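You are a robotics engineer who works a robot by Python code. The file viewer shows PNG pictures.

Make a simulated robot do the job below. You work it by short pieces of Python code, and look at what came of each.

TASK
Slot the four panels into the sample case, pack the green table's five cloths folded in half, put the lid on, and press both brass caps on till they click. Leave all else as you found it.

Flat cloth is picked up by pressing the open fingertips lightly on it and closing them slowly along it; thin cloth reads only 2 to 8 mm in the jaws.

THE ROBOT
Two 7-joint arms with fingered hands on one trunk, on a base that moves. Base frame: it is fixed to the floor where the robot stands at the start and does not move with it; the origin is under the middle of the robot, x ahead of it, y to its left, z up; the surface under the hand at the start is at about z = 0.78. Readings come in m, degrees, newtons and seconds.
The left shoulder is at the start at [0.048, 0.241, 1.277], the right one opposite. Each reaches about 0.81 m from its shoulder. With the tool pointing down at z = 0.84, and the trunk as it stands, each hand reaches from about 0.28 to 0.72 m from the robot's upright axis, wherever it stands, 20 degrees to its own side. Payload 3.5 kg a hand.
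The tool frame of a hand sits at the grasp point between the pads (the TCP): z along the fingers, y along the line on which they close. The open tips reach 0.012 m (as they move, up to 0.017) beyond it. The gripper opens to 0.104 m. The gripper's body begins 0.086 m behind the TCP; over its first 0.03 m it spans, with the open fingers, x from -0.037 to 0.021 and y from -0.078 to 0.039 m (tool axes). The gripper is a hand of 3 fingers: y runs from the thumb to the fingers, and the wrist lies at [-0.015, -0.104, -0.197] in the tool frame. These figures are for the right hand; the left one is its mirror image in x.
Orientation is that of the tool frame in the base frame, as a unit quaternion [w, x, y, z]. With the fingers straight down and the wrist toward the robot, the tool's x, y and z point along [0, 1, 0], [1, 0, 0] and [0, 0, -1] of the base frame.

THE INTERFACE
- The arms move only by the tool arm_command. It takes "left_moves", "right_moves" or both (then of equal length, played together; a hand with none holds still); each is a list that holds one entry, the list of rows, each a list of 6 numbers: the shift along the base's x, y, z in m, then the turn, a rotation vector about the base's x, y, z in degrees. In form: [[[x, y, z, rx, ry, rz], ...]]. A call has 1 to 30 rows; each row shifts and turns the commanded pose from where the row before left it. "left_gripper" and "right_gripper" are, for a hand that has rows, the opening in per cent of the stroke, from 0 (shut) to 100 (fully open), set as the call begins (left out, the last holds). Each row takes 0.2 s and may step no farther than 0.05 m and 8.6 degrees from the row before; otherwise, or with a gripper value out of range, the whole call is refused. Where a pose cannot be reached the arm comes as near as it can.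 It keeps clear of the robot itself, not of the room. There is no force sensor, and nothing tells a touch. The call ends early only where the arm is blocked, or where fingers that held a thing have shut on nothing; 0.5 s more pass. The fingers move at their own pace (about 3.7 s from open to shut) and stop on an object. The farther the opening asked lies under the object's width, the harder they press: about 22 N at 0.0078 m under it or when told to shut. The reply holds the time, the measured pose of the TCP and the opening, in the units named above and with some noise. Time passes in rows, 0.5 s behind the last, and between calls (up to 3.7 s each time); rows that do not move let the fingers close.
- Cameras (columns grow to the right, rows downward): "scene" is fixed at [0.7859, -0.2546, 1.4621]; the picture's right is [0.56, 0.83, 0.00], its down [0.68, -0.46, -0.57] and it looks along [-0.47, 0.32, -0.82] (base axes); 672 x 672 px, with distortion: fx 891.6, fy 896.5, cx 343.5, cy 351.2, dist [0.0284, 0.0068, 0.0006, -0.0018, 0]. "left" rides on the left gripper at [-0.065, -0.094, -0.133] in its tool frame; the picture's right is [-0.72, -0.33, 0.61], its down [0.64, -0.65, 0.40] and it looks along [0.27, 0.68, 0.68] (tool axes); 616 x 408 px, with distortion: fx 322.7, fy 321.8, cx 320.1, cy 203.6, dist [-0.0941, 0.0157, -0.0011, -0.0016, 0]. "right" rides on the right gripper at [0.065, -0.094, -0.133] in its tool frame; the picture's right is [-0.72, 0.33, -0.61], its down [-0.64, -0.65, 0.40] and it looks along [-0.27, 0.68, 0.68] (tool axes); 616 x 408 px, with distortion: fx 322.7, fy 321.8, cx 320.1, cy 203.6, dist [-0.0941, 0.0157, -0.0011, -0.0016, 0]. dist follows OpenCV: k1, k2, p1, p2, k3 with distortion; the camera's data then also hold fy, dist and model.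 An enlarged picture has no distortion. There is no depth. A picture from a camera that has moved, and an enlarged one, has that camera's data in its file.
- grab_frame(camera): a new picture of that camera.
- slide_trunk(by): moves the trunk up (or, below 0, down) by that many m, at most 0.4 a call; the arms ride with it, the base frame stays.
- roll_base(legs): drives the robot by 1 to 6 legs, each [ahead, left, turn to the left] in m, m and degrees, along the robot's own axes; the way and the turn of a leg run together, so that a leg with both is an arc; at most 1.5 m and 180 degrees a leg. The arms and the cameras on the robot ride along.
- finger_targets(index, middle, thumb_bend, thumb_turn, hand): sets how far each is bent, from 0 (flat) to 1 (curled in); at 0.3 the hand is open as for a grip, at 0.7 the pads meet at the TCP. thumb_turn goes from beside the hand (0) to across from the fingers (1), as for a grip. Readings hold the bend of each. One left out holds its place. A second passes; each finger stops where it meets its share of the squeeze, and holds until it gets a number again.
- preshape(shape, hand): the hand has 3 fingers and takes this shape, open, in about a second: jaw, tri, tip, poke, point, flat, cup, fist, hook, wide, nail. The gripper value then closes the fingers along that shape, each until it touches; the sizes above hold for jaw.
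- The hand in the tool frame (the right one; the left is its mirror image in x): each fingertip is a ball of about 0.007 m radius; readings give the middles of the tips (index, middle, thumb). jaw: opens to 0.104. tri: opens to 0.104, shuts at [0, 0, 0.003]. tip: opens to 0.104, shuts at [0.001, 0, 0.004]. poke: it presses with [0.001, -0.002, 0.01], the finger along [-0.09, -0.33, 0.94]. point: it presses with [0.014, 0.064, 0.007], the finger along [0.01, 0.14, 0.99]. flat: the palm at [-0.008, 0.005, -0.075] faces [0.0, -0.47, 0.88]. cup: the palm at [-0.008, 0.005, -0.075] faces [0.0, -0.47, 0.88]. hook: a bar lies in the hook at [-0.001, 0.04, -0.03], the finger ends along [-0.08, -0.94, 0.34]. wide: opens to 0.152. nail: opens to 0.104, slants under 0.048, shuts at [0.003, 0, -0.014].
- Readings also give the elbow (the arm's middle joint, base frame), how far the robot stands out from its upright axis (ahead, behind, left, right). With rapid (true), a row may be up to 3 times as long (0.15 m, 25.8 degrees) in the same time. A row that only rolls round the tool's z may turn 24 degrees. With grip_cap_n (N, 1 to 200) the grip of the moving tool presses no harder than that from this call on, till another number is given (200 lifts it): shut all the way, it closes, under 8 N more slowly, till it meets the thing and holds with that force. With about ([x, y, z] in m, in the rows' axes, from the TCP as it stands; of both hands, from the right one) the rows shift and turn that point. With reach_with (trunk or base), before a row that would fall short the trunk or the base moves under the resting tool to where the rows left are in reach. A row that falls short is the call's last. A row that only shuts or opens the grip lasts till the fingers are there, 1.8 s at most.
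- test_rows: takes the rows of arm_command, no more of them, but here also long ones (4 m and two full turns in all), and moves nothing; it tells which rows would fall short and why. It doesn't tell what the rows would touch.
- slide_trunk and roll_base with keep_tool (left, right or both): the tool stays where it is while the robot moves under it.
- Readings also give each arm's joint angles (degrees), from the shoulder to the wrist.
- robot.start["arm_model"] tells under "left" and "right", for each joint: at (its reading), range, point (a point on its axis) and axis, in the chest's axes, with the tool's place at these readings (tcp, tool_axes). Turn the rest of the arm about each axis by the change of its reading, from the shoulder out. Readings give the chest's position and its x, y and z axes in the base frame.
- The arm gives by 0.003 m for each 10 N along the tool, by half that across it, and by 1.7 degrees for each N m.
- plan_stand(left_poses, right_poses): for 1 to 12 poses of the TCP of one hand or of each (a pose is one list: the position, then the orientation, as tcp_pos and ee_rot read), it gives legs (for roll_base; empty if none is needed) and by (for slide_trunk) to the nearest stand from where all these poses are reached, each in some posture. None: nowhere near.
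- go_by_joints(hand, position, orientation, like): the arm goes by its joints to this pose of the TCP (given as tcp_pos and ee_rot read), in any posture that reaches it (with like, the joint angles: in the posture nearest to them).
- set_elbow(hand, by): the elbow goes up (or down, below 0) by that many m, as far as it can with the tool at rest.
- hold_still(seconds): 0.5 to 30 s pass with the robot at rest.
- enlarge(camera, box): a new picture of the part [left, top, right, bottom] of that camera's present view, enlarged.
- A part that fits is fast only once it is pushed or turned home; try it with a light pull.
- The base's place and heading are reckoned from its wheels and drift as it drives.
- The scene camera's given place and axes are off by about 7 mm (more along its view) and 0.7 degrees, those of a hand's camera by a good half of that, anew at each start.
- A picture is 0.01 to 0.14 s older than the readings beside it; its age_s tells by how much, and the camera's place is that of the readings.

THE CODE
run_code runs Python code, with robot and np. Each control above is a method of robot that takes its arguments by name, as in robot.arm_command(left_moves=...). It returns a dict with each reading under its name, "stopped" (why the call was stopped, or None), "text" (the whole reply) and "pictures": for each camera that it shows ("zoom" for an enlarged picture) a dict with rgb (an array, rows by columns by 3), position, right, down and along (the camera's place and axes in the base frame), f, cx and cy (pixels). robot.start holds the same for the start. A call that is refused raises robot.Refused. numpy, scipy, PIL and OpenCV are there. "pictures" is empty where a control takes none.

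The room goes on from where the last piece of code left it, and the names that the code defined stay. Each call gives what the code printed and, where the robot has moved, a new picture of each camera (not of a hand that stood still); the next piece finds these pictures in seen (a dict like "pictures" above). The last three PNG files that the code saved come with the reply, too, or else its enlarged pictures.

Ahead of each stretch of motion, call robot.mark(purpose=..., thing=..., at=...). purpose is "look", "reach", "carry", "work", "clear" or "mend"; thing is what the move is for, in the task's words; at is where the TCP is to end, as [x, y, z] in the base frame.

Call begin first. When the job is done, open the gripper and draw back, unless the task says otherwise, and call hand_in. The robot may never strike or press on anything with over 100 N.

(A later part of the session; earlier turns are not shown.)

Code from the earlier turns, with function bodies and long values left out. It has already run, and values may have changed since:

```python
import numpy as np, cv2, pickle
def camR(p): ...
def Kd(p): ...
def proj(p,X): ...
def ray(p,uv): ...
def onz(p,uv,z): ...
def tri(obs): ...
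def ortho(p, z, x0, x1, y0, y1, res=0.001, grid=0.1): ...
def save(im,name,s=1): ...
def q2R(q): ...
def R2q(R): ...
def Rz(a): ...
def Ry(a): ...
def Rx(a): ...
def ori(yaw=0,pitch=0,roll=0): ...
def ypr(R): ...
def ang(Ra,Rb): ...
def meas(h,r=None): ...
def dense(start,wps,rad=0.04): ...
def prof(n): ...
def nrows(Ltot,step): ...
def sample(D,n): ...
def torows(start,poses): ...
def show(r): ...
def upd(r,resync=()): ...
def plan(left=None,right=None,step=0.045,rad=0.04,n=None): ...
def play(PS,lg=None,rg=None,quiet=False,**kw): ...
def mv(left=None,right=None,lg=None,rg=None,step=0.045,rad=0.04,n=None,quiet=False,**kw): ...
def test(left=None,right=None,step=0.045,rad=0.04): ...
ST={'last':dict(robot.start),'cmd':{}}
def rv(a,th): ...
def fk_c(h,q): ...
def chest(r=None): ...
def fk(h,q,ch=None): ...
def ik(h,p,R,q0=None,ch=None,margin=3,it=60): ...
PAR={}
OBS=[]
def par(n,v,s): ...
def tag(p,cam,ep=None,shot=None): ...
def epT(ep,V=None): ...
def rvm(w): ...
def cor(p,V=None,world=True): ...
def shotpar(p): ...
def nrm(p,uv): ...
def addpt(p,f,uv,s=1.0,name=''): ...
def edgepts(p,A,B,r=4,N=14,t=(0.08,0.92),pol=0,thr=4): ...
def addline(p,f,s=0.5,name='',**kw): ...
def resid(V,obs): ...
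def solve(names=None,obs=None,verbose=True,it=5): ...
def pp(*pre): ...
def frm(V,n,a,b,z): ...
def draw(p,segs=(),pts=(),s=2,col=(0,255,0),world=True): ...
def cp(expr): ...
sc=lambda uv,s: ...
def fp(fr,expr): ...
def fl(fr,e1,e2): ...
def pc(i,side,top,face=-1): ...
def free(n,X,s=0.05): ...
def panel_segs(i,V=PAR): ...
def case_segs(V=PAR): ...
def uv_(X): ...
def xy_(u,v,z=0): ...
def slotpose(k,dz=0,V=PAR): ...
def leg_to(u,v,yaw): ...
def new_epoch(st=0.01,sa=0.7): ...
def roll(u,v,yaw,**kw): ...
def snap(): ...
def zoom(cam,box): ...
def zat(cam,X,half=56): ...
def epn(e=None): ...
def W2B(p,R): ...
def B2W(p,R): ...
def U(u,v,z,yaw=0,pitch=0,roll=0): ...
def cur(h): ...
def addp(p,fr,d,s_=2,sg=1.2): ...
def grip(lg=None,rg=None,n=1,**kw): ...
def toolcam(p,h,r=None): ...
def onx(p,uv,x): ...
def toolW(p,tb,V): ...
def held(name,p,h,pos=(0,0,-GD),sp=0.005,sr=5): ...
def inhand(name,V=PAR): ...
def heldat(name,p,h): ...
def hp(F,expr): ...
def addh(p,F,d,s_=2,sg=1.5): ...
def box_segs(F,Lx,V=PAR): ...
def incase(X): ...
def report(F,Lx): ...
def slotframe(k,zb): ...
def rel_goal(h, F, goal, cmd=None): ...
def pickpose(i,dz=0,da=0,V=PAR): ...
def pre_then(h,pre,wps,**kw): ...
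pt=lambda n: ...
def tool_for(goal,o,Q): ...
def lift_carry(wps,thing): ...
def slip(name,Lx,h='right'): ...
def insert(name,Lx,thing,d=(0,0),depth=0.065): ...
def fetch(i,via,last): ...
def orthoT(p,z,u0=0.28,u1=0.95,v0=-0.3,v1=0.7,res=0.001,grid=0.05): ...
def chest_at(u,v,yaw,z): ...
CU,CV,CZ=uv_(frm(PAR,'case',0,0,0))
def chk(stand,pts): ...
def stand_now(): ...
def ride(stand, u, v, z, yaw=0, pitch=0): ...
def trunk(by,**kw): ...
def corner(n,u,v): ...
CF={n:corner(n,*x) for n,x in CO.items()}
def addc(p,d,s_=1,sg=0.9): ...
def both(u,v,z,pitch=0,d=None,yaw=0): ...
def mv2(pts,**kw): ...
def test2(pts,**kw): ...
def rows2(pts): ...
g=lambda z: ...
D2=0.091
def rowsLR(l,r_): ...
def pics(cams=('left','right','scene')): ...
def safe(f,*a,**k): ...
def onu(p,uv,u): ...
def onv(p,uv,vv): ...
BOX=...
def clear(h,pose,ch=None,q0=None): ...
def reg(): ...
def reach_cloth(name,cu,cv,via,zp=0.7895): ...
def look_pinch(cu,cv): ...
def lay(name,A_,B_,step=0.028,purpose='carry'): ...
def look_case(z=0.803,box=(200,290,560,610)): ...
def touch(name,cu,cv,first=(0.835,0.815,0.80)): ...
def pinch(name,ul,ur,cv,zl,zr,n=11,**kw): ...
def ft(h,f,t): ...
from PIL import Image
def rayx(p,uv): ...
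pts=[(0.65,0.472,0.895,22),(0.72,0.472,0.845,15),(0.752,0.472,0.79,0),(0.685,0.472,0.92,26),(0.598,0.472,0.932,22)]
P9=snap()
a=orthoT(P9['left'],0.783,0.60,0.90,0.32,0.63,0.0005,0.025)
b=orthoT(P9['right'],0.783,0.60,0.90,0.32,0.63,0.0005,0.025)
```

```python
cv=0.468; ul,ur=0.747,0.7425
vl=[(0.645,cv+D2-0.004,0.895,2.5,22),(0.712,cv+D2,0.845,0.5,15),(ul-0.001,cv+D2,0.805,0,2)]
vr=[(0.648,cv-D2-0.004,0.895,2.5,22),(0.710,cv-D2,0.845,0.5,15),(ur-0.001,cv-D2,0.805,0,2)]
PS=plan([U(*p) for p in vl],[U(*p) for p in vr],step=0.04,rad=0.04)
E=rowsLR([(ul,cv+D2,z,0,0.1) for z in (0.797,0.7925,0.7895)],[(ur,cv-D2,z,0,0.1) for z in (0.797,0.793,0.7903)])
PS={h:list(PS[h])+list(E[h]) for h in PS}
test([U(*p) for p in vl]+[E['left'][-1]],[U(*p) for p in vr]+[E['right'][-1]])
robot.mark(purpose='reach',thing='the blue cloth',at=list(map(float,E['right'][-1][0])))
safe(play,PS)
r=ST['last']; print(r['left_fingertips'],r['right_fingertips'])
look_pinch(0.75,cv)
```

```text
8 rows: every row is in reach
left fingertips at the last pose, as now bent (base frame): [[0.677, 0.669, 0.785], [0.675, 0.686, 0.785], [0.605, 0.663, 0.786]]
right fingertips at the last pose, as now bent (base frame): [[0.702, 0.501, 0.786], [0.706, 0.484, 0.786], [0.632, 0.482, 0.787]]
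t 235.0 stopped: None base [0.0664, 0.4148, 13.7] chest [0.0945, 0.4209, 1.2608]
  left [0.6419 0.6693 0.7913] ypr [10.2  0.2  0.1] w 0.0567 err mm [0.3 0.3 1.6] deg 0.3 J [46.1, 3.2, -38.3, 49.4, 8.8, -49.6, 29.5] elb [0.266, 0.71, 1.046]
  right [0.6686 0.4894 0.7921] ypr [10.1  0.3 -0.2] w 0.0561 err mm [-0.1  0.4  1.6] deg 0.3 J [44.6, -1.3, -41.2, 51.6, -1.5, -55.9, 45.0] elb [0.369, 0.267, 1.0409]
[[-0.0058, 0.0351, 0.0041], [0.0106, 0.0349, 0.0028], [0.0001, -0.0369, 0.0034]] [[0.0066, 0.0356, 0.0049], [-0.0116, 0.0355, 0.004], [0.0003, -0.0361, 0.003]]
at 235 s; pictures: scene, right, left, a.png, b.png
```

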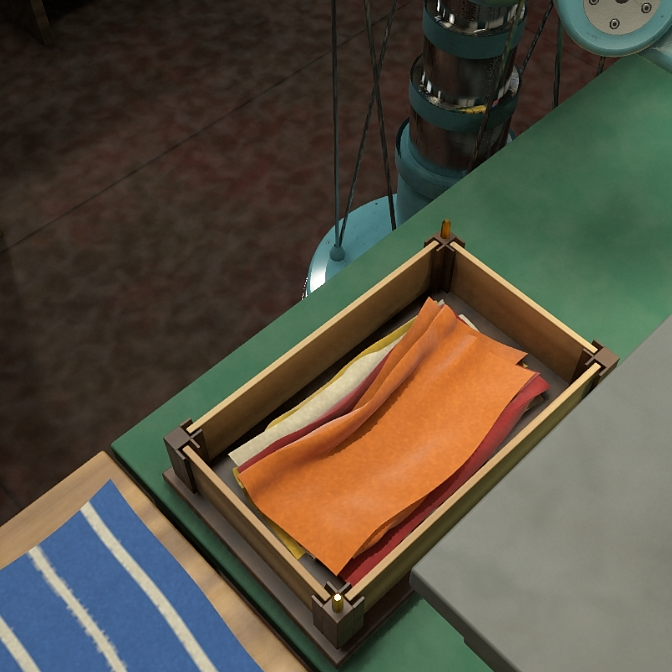

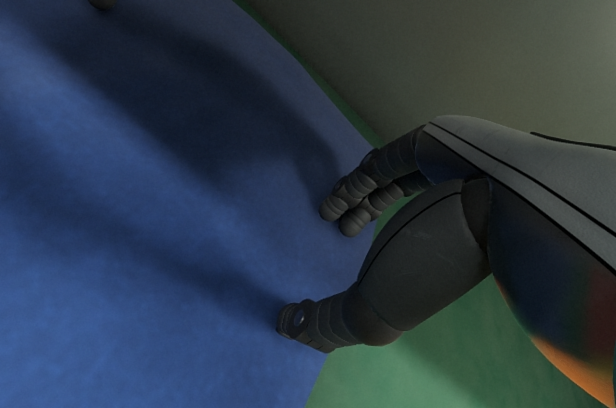

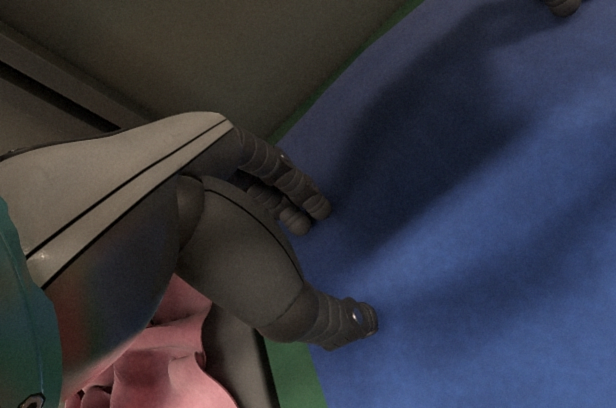

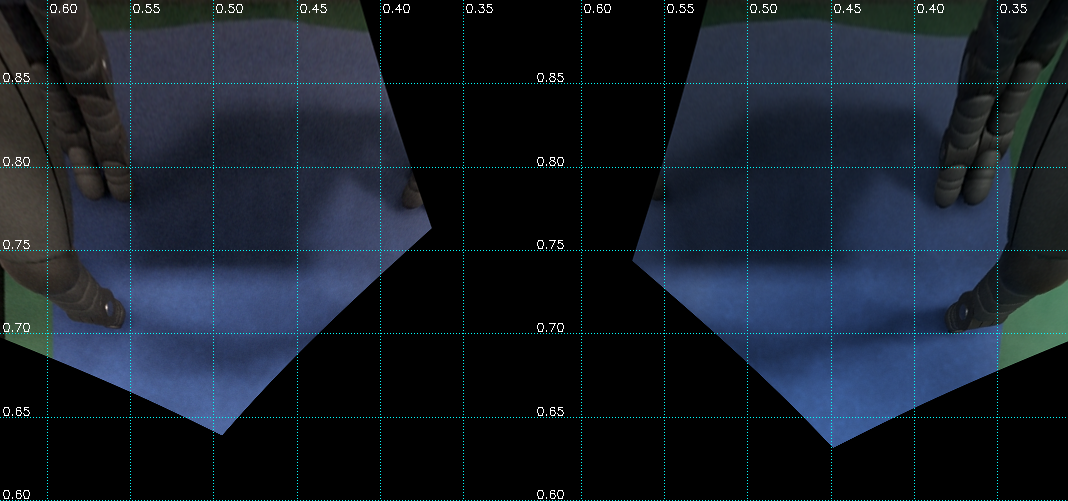

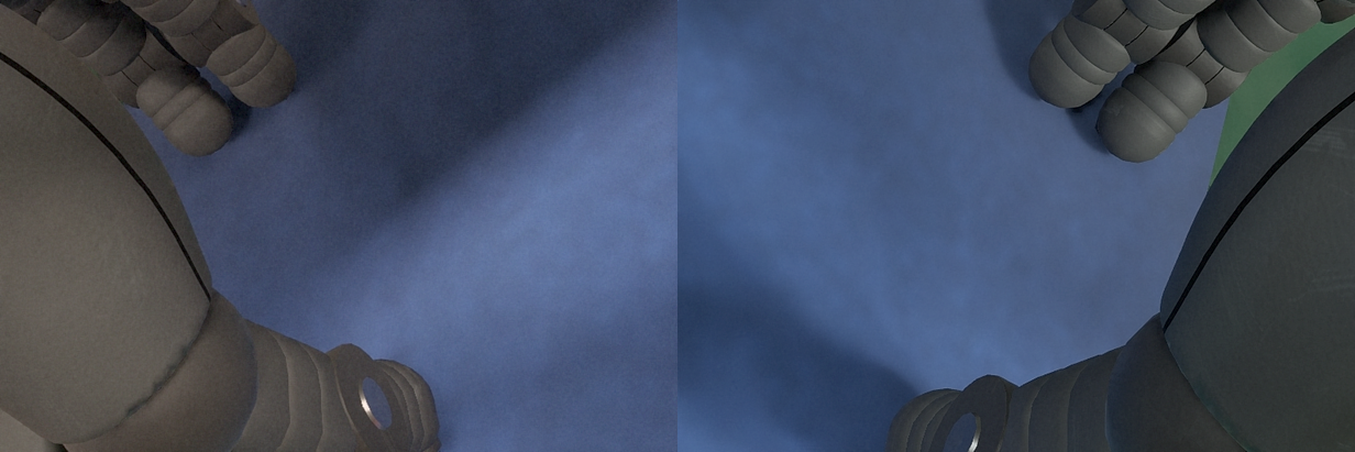

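```python
robot.mark(purpose='work',thing='the blue cloth',at=list(map(float,E['right'][-1][0])))
ft('left',0.60,0.61); ft('right',0.60,0.61)
look_pinch(0.75,cv)
def bright(n,g_=0.6):
    im=np.asarray(Image.open(n).convert('RGB')).astype(float)/255
    save(255*np.clip(im*1.3,0,1)**g_,n)
bright('a.png'); bright('b.png')
```

```text
left t 236.3 None w 0.0295 [0.59, 0.59, 0.6, 1.0] [[-0.006, 0.0199, 0.0045], [0.0106, 0.0205, 0.0047], [-0.0008, -0.0242, 0.0038]] ez 2.4
right t 237.2 None w 0.0322 [0.59, 0.6, 0.59, 1.0] [[0.0057, 0.0203, 0.0038], [-0.0106, 0.0201, 0.0037], [-0.0002, -0.0276, 0.0038]] ez 2.5
at 237 s; pictures: scene, right, left, a.png, b.png
```

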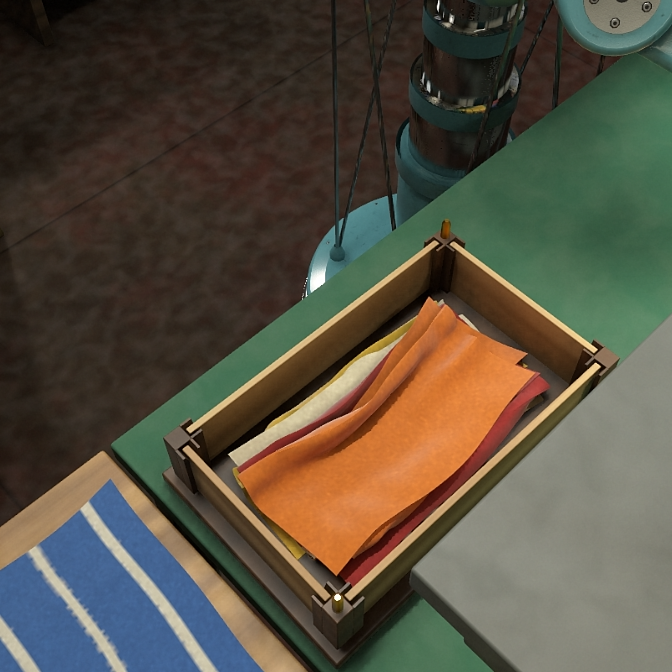

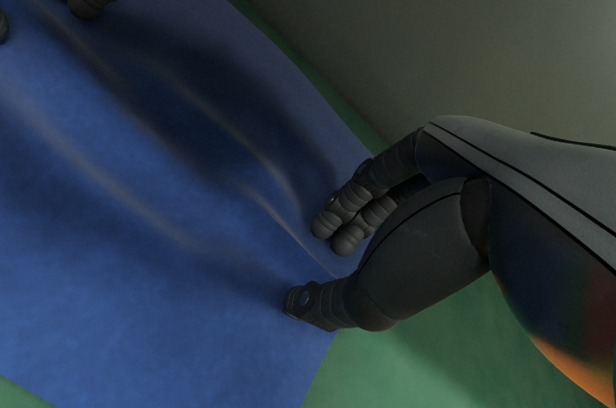

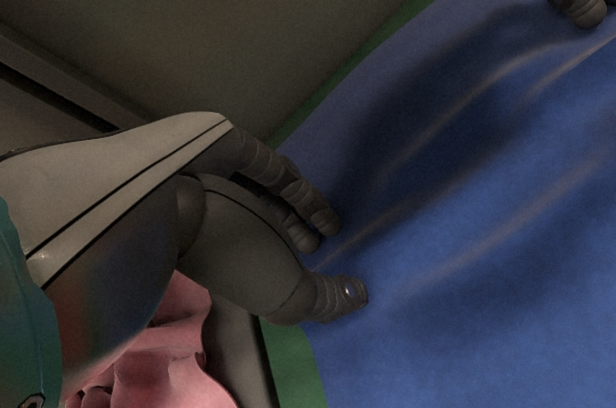

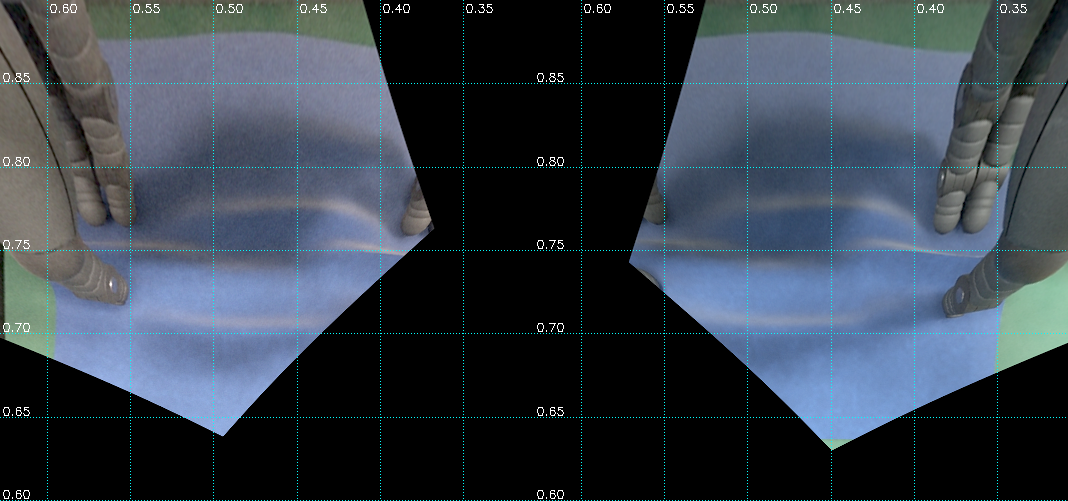

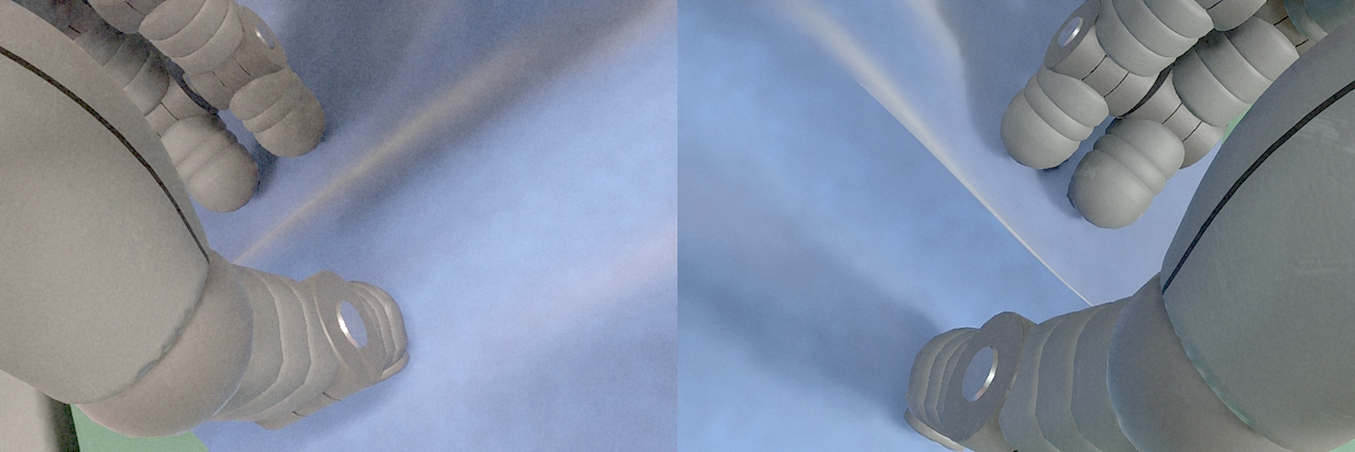

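```python
ft('left',0.73,0.72); ft('right',0.73,0.72)
look_pinch(0.75,cv); bright('a.png'); bright('b.png')
```

```text
left t 238.5 None w 0.0 [0.71, 0.72, 0.7, 1.0] [[-0.0068, 0.0074, 0.0029], [0.0116, 0.0036, 0.0012], [-0.0019, -0.0069, 0.003]] ez 1.8
right t 239.9 None w 0.0009 [0.72, 0.73, 0.7, 1.0] [[0.0055, 0.0022, 0.0018], [-0.0114, 0.0025, -0.0005], [0.0016, -0.0133, 0.0041]] ez 2.6
at 240 s; pictures: scene, right, left, a.png, b.png
```

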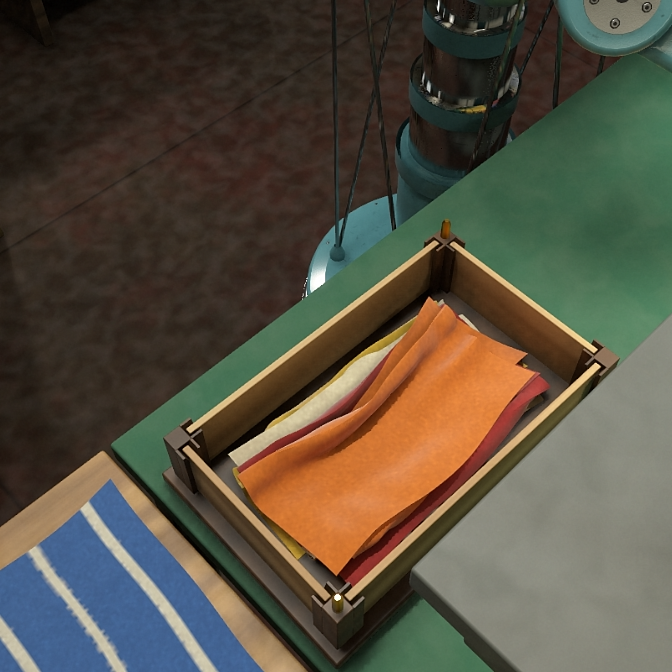

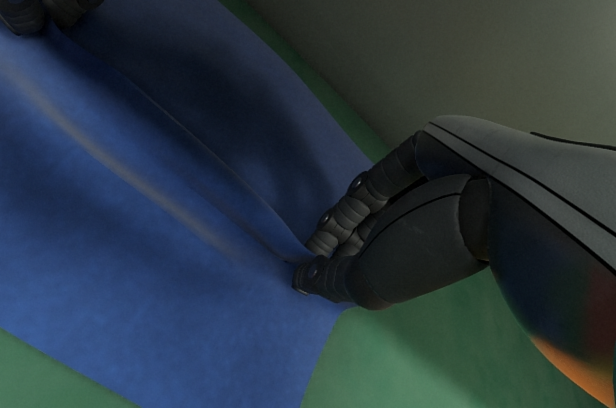

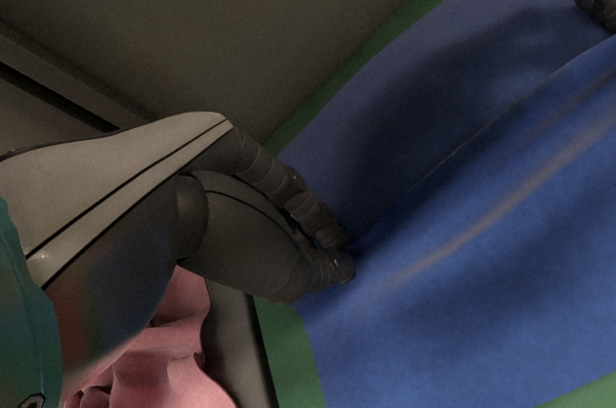

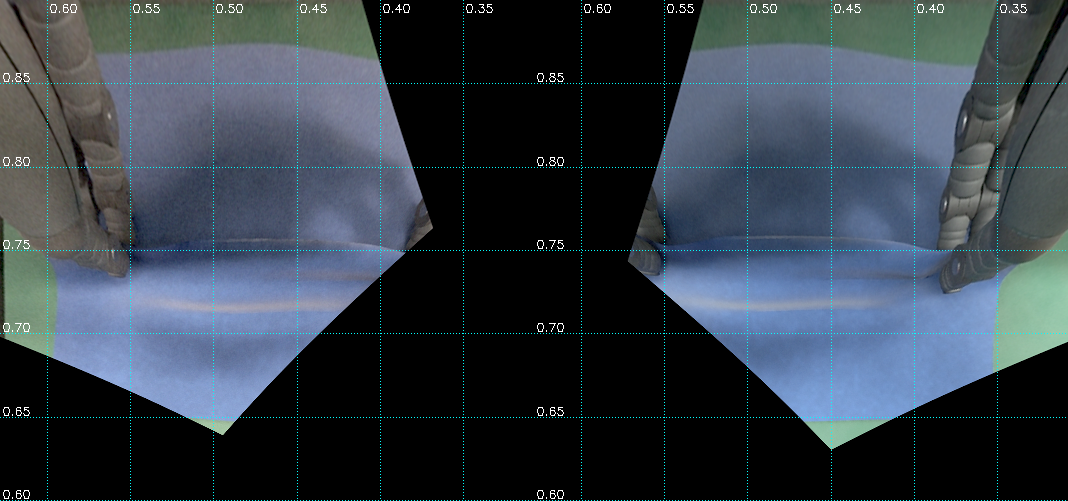

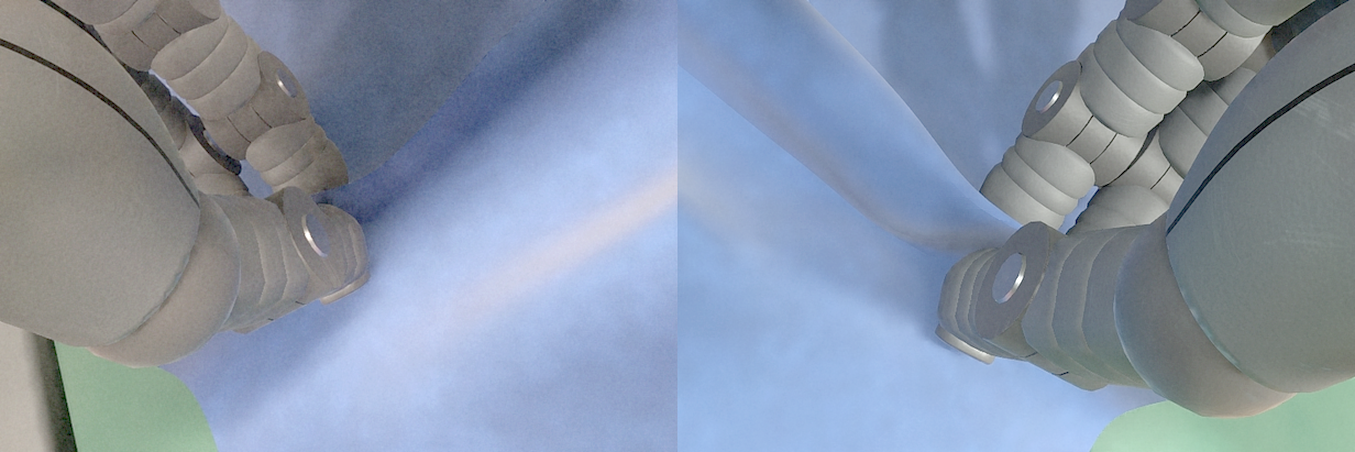

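```python
def pair(u,v,z,yaw,p):
    s,c=np.sin(np.radians(yaw)),np.cos(np.radians(yaw))
    return (u-D2*s,v+D2*c,z,yaw,p),(u+D2*s,v-D2*c,z,yaw,p)
zs=[0.794,0.80,0.808]
S0=rowsLR([(ul,cv+D2,z,0,0.1) for z in zs],[(ur,cv-D2,z,0,0.1) for z in zs])
W=[((0.745,cv+D2,0.818,0,3),(0.741,cv-D2,0.818,0,3)),((0.736,cv+D2,0.836,0,11),(0.734,cv-D2,0.836,0,11)),pair(0.714,cv-0.002,0.875,1,20),pair(0.68,cv-0.004,0.92,2,26),pair(0.632,cv-0.007,0.928,3,22),pair(0.594,cv-0.01,0.932,3.75,22)]
keep=dict(ST['cmd'])
ST['cmd']={'left':S0['left'][-1],'right':S0['right'][-1]}
S1=plan([U(*w[0]) for w in W],[U(*w[1]) for w in W],step=0.028,rad=0.04)
ST['cmd']=keep
PS={h:list(S0[h])+list(S1[h]) for h in S0}
print(len(PS['left']),[round(float(np.linalg.norm(PS['left'][i+1][0]-PS['left'][i][0])),3) for i in range(len(PS['left'])-1)])
robot.mark(purpose='carry',thing='the blue cloth',at=list(map(float,PS['right'][-1][0])))
safe(play,PS)
r=ST['last']; print(r['left_fingertips'],r['right_fingertips'])
```

```text
14 [0.006, 0.008, 0.007, 0.011, 0.014, 0.021, 0.027, 0.028, 0.027, 0.027, 0.028, 0.021, 0.01]
t 243.1 stopped: None base [0.0664, 0.4148, 13.7] chest [0.0954, 0.4211, 1.2603]
  left [0.4863 0.6322 0.9315] ypr [13.9 22.  -0.1] w 0.0 err mm [-0.6  0.7 -0.7] deg 0.2 J [13.0, 18.1, -39.6, 124.3, -20.9, -74.7, 44.5] elb [0.099, 0.749, 0.972]
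  right [0.5294 0.4548 0.9312] ypr [13.5 22.  -0.1] w 0.0003 err mm [-0.6  0.1 -1. ] deg 0.3 J [19.1, 15.5, -48.7, 120.4, -24.7, -80.0, 50.7] elb [0.275, 0.156, 0.976]
[[-0.0059, 0.0049, 0.0017], [0.0113, 0.0027, 0.0001], [-0.0014, -0.0087, 0.0043]] [[0.0045, 0.0032, 0.0006], [-0.0114, 0.0025, -0.0005], [0.0023, -0.0108, 0.0042]]
at 243 s; pictures: scene, right, left
```

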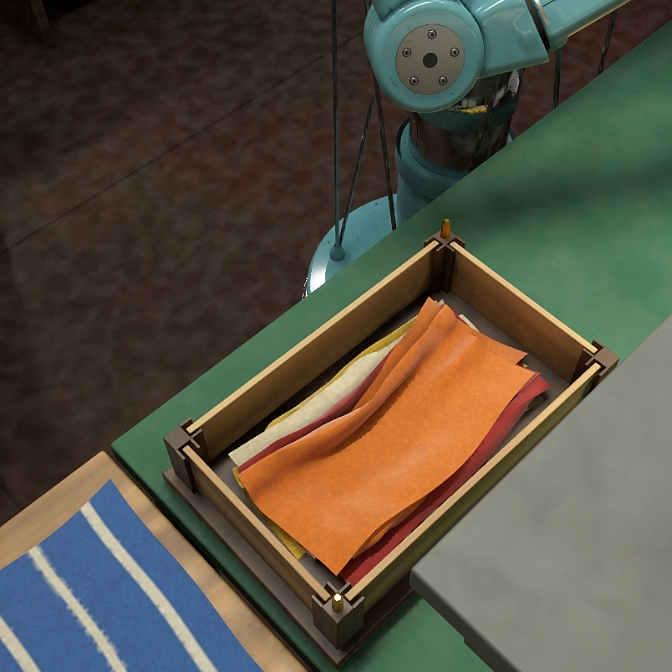

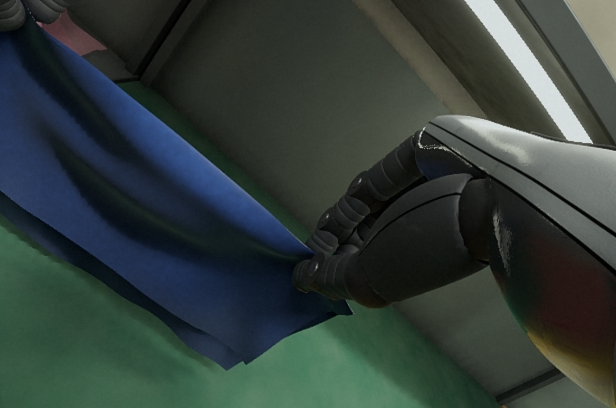

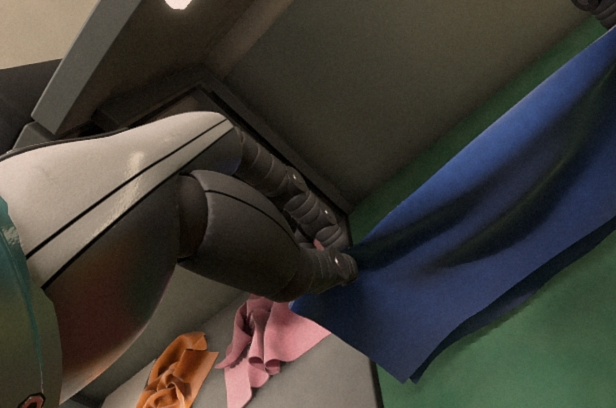

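```python
robot.mark(purpose='carry',thing='the blue cloth',at=list(map(float,both(0.51,CV,1.0,22)[1][0])))
trunk(0.068)
roll(0.05,-0.114,0)
print(cur('left'),cur('right'))
P=pics()
z=zoom('scene',(230,150,590,510)); save(z['rgb'],'c.png',1.5)
capf=lambda P_: np.array([P_['cap1_x'],P_['cap1_y'],P_['cap1_z']])
a=draw(P['left'],case_segs(),[capf(PAR)],2); save(a,'a.png')
a=draw(P['right'],case_segs(),[capf(PAR)],2); save(a,'b.png')
```

```text
t 244.8 stopped: None base [0.0664, 0.4148, 13.7] chest [0.0829, 0.418, 1.3284]
  left [0.4871 0.6323 0.9978] ypr [13.8 21.7 -0.1] w 0.0 err mm [0. 0. 0.] deg 0.0 J [2.7, 1.8, -25.3, 121.5, -22.4, -66.4, 24.4] elb [0.069, 0.66, 1.025]
  right [0.5301 0.4551 0.9981] ypr [13.5 21.8 -0.3] w 0.0003 err mm [0. 0. 0.] deg 0.0 J [4.4, -2.3, -30.8, 117.7, -29.5, -68.0, 28.2] elb [0.185, 0.223, 1.027]
leg [-0.104 -0.519 -3.748]
t 248.8 stopped: None base [0.0723, -0.1131, 9.8] chest [0.0884, -0.1093, 1.3284]
  left [0.5063 0.0771 0.999 ] ypr [10.  21.9 -0.1] w 0.0 err mm [0. 0. 0.] deg 0.0 J [2.8, 1.8, -25.3, 121.6, -22.4, -66.5, 24.5] elb [0.091, 0.133, 1.026]
  right [ 0.5372 -0.1024  0.9991] ypr [ 9.7 21.9 -0.2] w 0.0003 err mm [0. 0. 0.] deg 0.0 J [5.7, -0.4, -32.4, 117.8, -29.2, -69.3, 30.5] elb [0.185, -0.319, 1.027]
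[]
base uv [ 0.052  -0.1238  0.    ] 0.0 [0.5, 0.24, 0.3, 0.3]
(array([ 0.5114, -0.0006,  0.9988]), array([ 0.0724, 21.9238, -0.1237])) (array([ 0.5108, -0.1828,  0.9989]), array([-0.2363, 21.9159, -0.2284]))
at 250 s; pictures: scene, right, left, c.png, a.png, b.png
```

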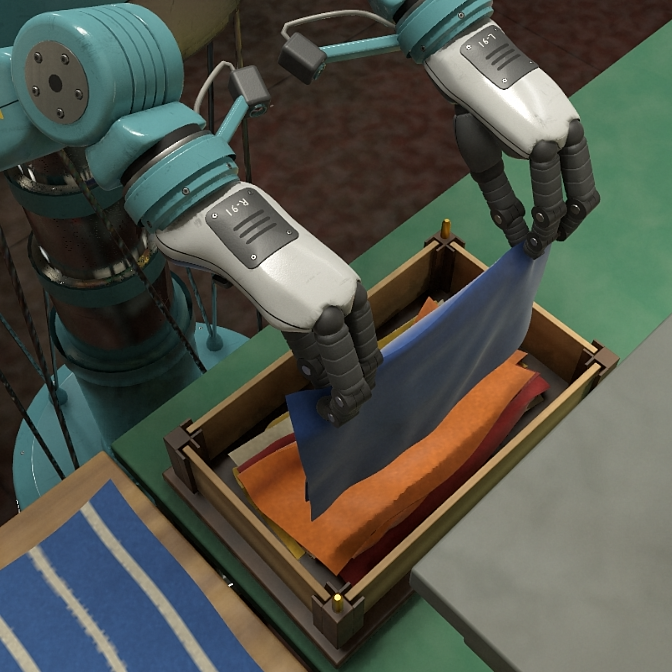

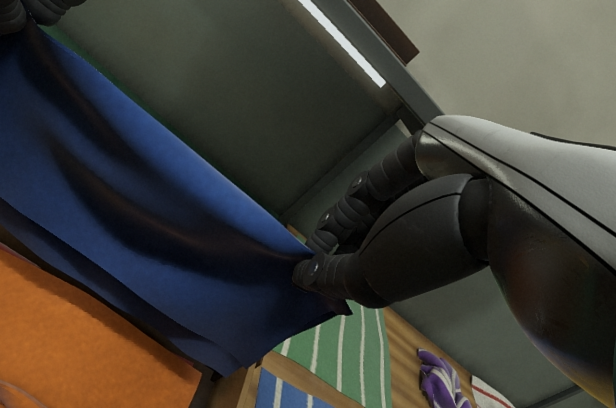

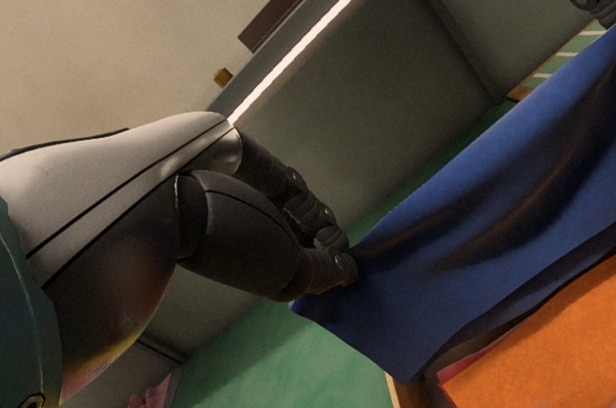

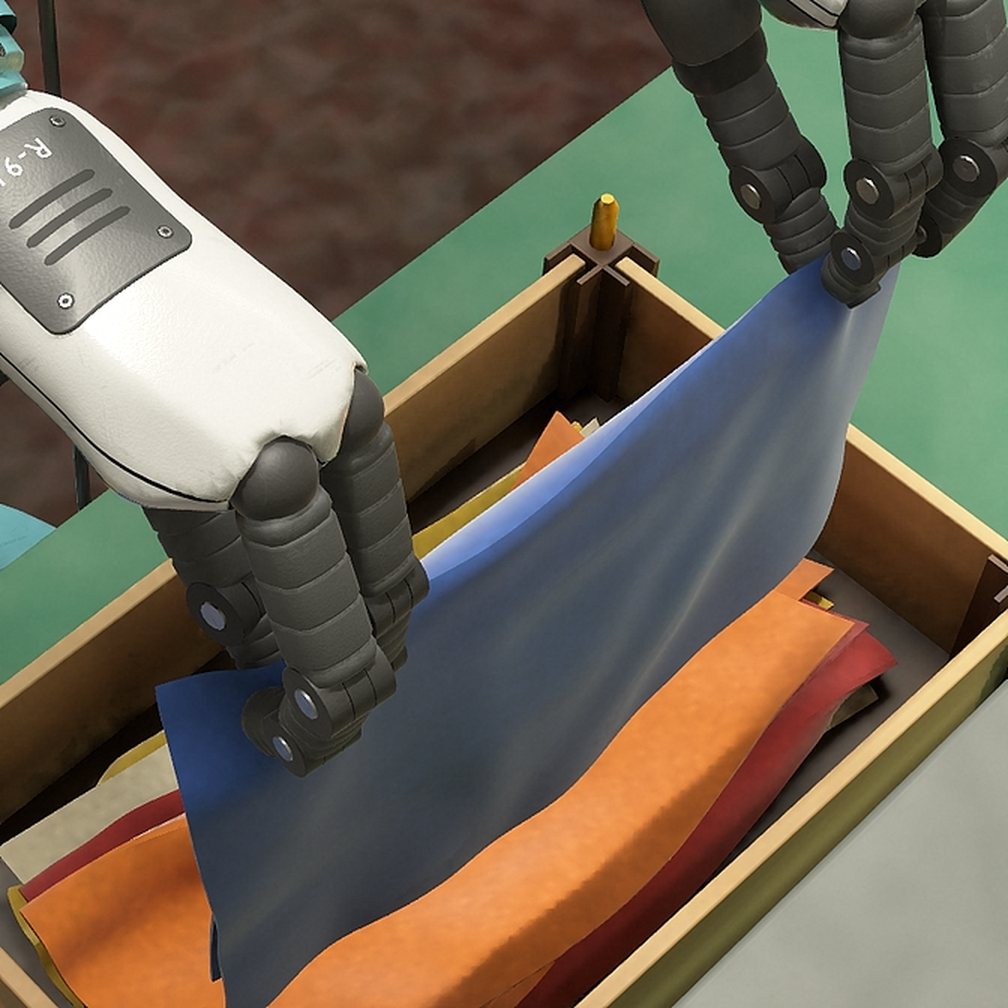

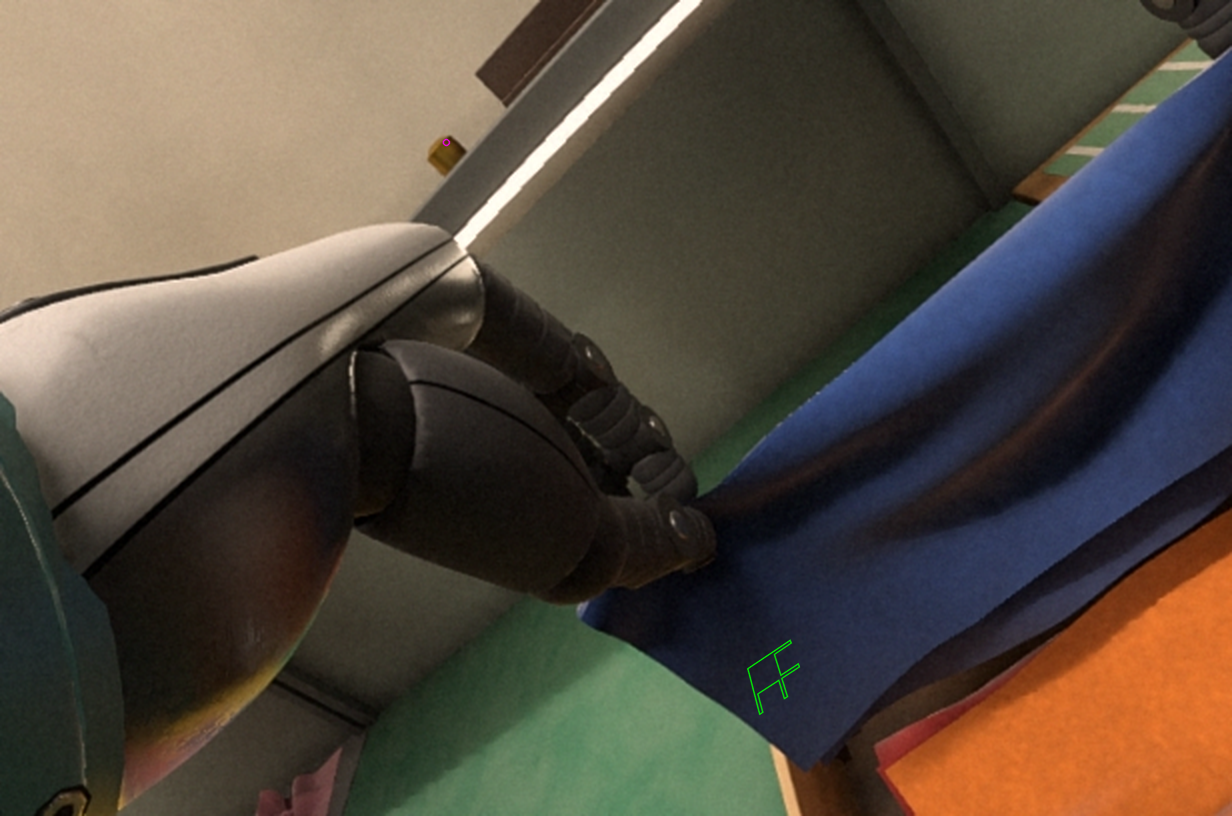

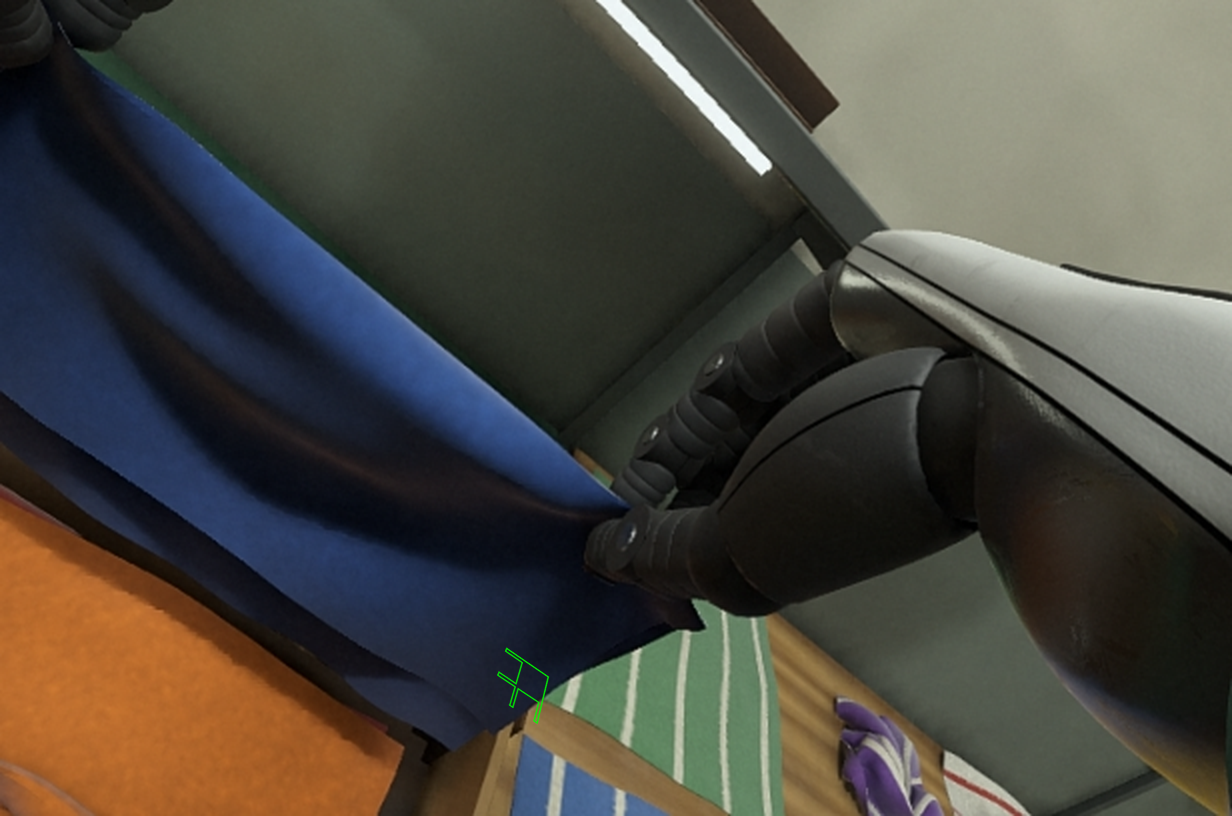

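```python
ptf=lambda n: (lambda P_: np.array([P_[n+'_x'],P_[n+'_y'],P_[n+'_z']]))
zl=zoom('left',(190,10,310,90)); zr=zoom('right',(215,310,317,378)); zr2=zoom('right',(340,10,460,90))
pts_=[ptf(n)(PAR) for n in ('cap1','rkFL','rkFR')]
print([np.round(uv_(x),3) for x in pts_])
save(draw(zl,(),pts_,1.5),'a.png'); save(draw(zr,case_segs(),(),1.5),'b.png'); save(draw(zr2,(),pts_,1.5),'c.png')
```

```text
[array([0.75 , 0.016, 1.119]), array([ 0.719, -0.03 ,  1.102]), array([ 0.721, -0.179,  1.102])]
at 250 s; pictures: a.png, b.png, c.png
```

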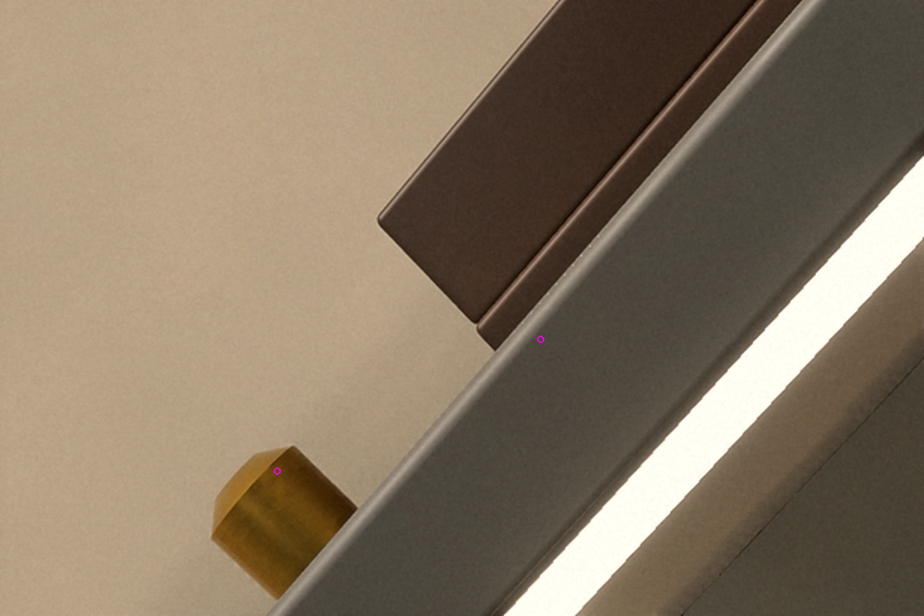

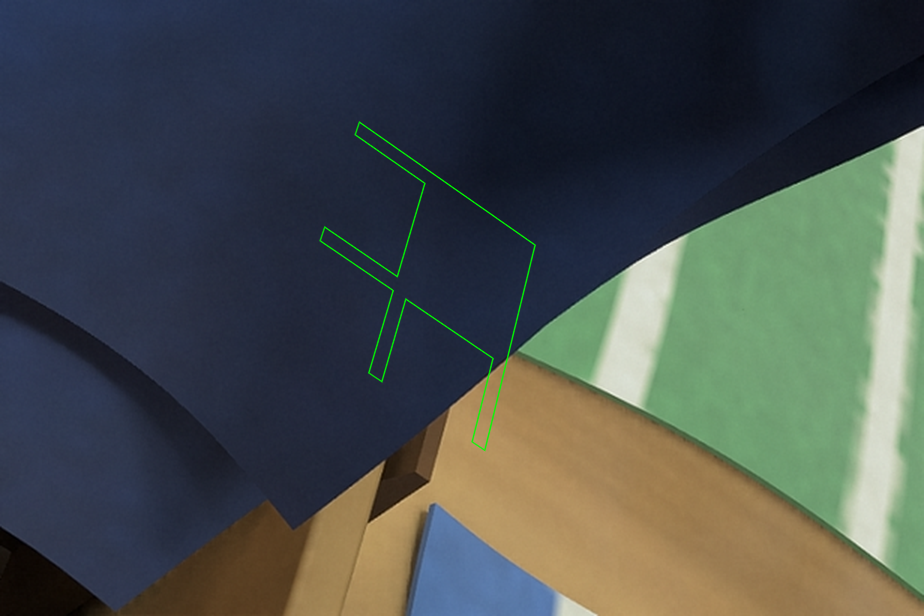

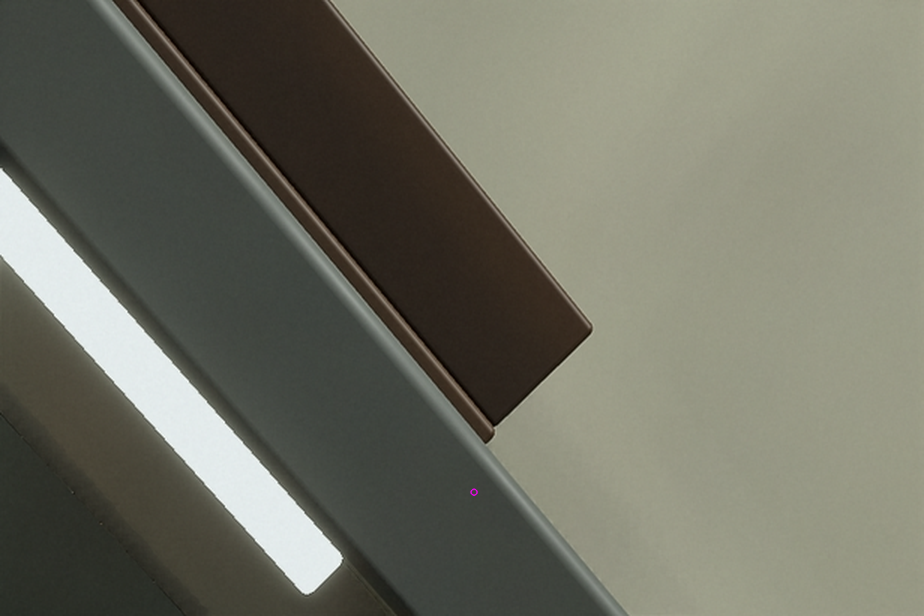

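```python
addpt(zl,ptf('cap1'),(233/1.5,476/1.5),4.0,'cap1')
addp(zr,'case',{'A-c-rl,-B-c,0':(430,481)},1.5,3.0)
reg()
print(cur('left'),cur('right'),stand_now())
c_=CV
A_=[(0.465,c_,0.974,14),(0.392,c_,0.962,3)]
B_=[(0.392,c_,0.957,0),(0.395,c_,0.947,0),(0.405,c_,0.932,0),(0.424,c_,0.915,0),(0.448,c_,0.898,1),(0.472,c_,0.881,3),(0.495,c_,0.864,6),(0.512,c_,0.850,8),(0.521,c_,0.841,9)]
print(test2(A_+B_))
```

```text
rms 8.02 n 2
  out l248.8 cap1 [36.1 -9.7]
  out r248.8 caseA-c-rl,-B-c,0 [-39.   -0.5]
e10_x=-0.0135(0.0021), e10_y=0.0320(0.0021), e10_z=-0.0004(0.0003), e10_a=-5.3235(0.4698)
(array([0.502 , 0.0236, 0.9986]), array([-5.0993, 21.9238, -0.1237])) (array([ 0.485 , -0.1578,  0.9987]), array([-5.408 , 21.9159, -0.2284])) (np.float64(0.03338597243861116), np.float64(-0.046818865751200235), np.float64(-5.323521513269267))
9 rows: every row is in reach
left fingertips at the last pose, as now bent (base frame): [[0.538, 0.053, 0.84], [0.531, 0.068, 0.842], [0.524, 0.053, 0.836]]
right fingertips at the last pose, as now bent (base frame): [[0.581, -0.113, 0.841], [0.584, -0.129, 0.843], [0.569, -0.12, 0.836]]
True
at 250 s; pictures: scene
```

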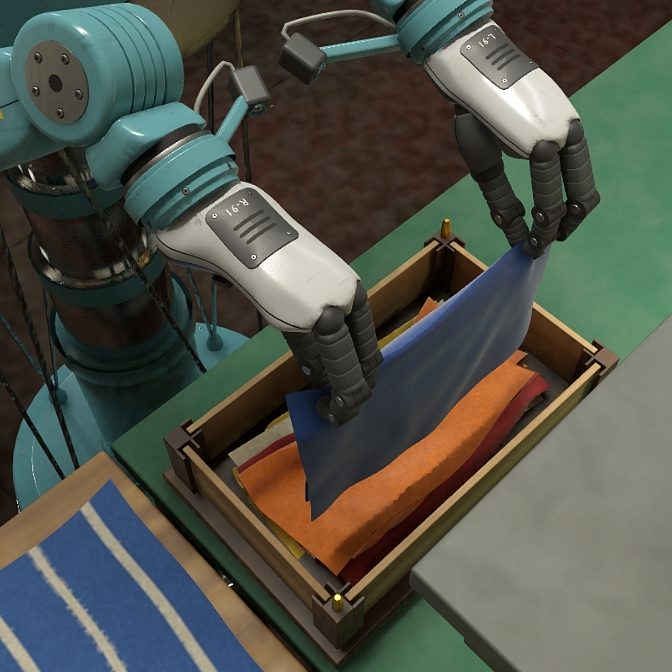

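```python
print(OBS[-1]['name']); OBS.pop()
bad=[i for i,o_ in enumerate(OBS) if o_['p'].get('ep')==8 and 'case' in o_['name']]
print(bad)
for i in bad[::-1]: OBS.pop(i)
addp(zr,'case',{'A-c-rl,-B-c,H':(430,481)},1.5,3.0)
for k in 'xyza': PAR['e10_'+k]=PAR['e9_'+k]
reg()
print(cur('left'),cur('right'),stand_now())
# cross-check with the scene camera: fingertips
sp=cor(z); r=ST['last']
tips=[]
for h in ['left','right']:
    p_,R_=meas(h)
    for t_ in r[h+'_fingertips']:
        tips.append(B2W((p_+R_@np.array(t_),R_))[0] if True else None)
save(draw(z,(),tips,1.5),'a.png')
```

```text
caseA-c-rl,-B-c,0
[331]
rms 1.28 n 2
e10_x=0.0043(0.0015), e10_y=0.0049(0.0012), e10_z=-0.0004(0.0003), e10_a=0.0823(0.3267)
(array([ 0.5171, -0.0061,  0.9986]), array([ 0.3065, 21.9238, -0.1237])) (array([ 0.5173, -0.1882,  0.9987]), array([-0.0022, 21.9159, -0.2284])) (np.float64(0.05724455835779362), np.float64(-0.12031427017530165), np.float64(0.08230291360321651))
Traceback (most recent call last):
  File "code152", line 15, in <module>
    tips.append(B2W((p_+R_@np.array(t_),R_))[0] if True else None)
                ~~~^^^^^^^^^^^^^^^^^^^^^^^^^
TypeError: B2W() missing 1 required positional argument: 'R'
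at 250 s; pictures: none, as the robot has not moved
```

```python
tips=[]
for h in ['left','right']:
    p_,R_=meas(h)
    for t_ in ST['last'][h+'_fingertips']:
        tips.append(B2W(p_+R_@np.array(t_),R_)[0])
save(draw(z,(),tips,1.5),'a.png')
for A_ in ([(0.465,CV,0.985,12),(0.395,CV,0.982,0),(0.392,CV,0.96,0)],[(0.465,CV,0.985,8),(0.395,CV,0.982,-8),(0.392,CV,0.96,-5)]):
    chk((0.057,-0.12,0,1.328),A_)
    print(test2(A_))
```

```text
(0.057, -0.12, 0, 1.328) ['0/129/15 0/123/21 ', '0/137/7 0/131/13 ', '0/134/10 0/129/15 ']
5 rows: every row is in reach
left fingertips at the last pose, as now bent (base frame): [[0.388, 0.054, 0.958], [0.383, 0.071, 0.96], [0.374, 0.056, 0.956]]
right fingertips at the last pose, as now bent (base frame): [[0.415, -0.114, 0.96], [0.417, -0.13, 0.962], [0.402, -0.12, 0.957]]
True
(0.057, -0.12, 0, 1.328) ['0/128/16 0/122/22 ', '0/133/11 0/128/12 ', '0/133/11 0/127/17 ']
6 rows: every row is in reach
left fingertips at the last pose, as now bent (base frame): [[0.388, 0.054, 0.958], [0.383, 0.071, 0.96], [0.374, 0.056, 0.957]]
right fingertips at the last pose, as now bent (base frame): [[0.415, -0.115, 0.959], [0.417, -0.13, 0.961], [0.402, -0.12, 0.957]]
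True
at 250 s; pictures: scene, a.png
```

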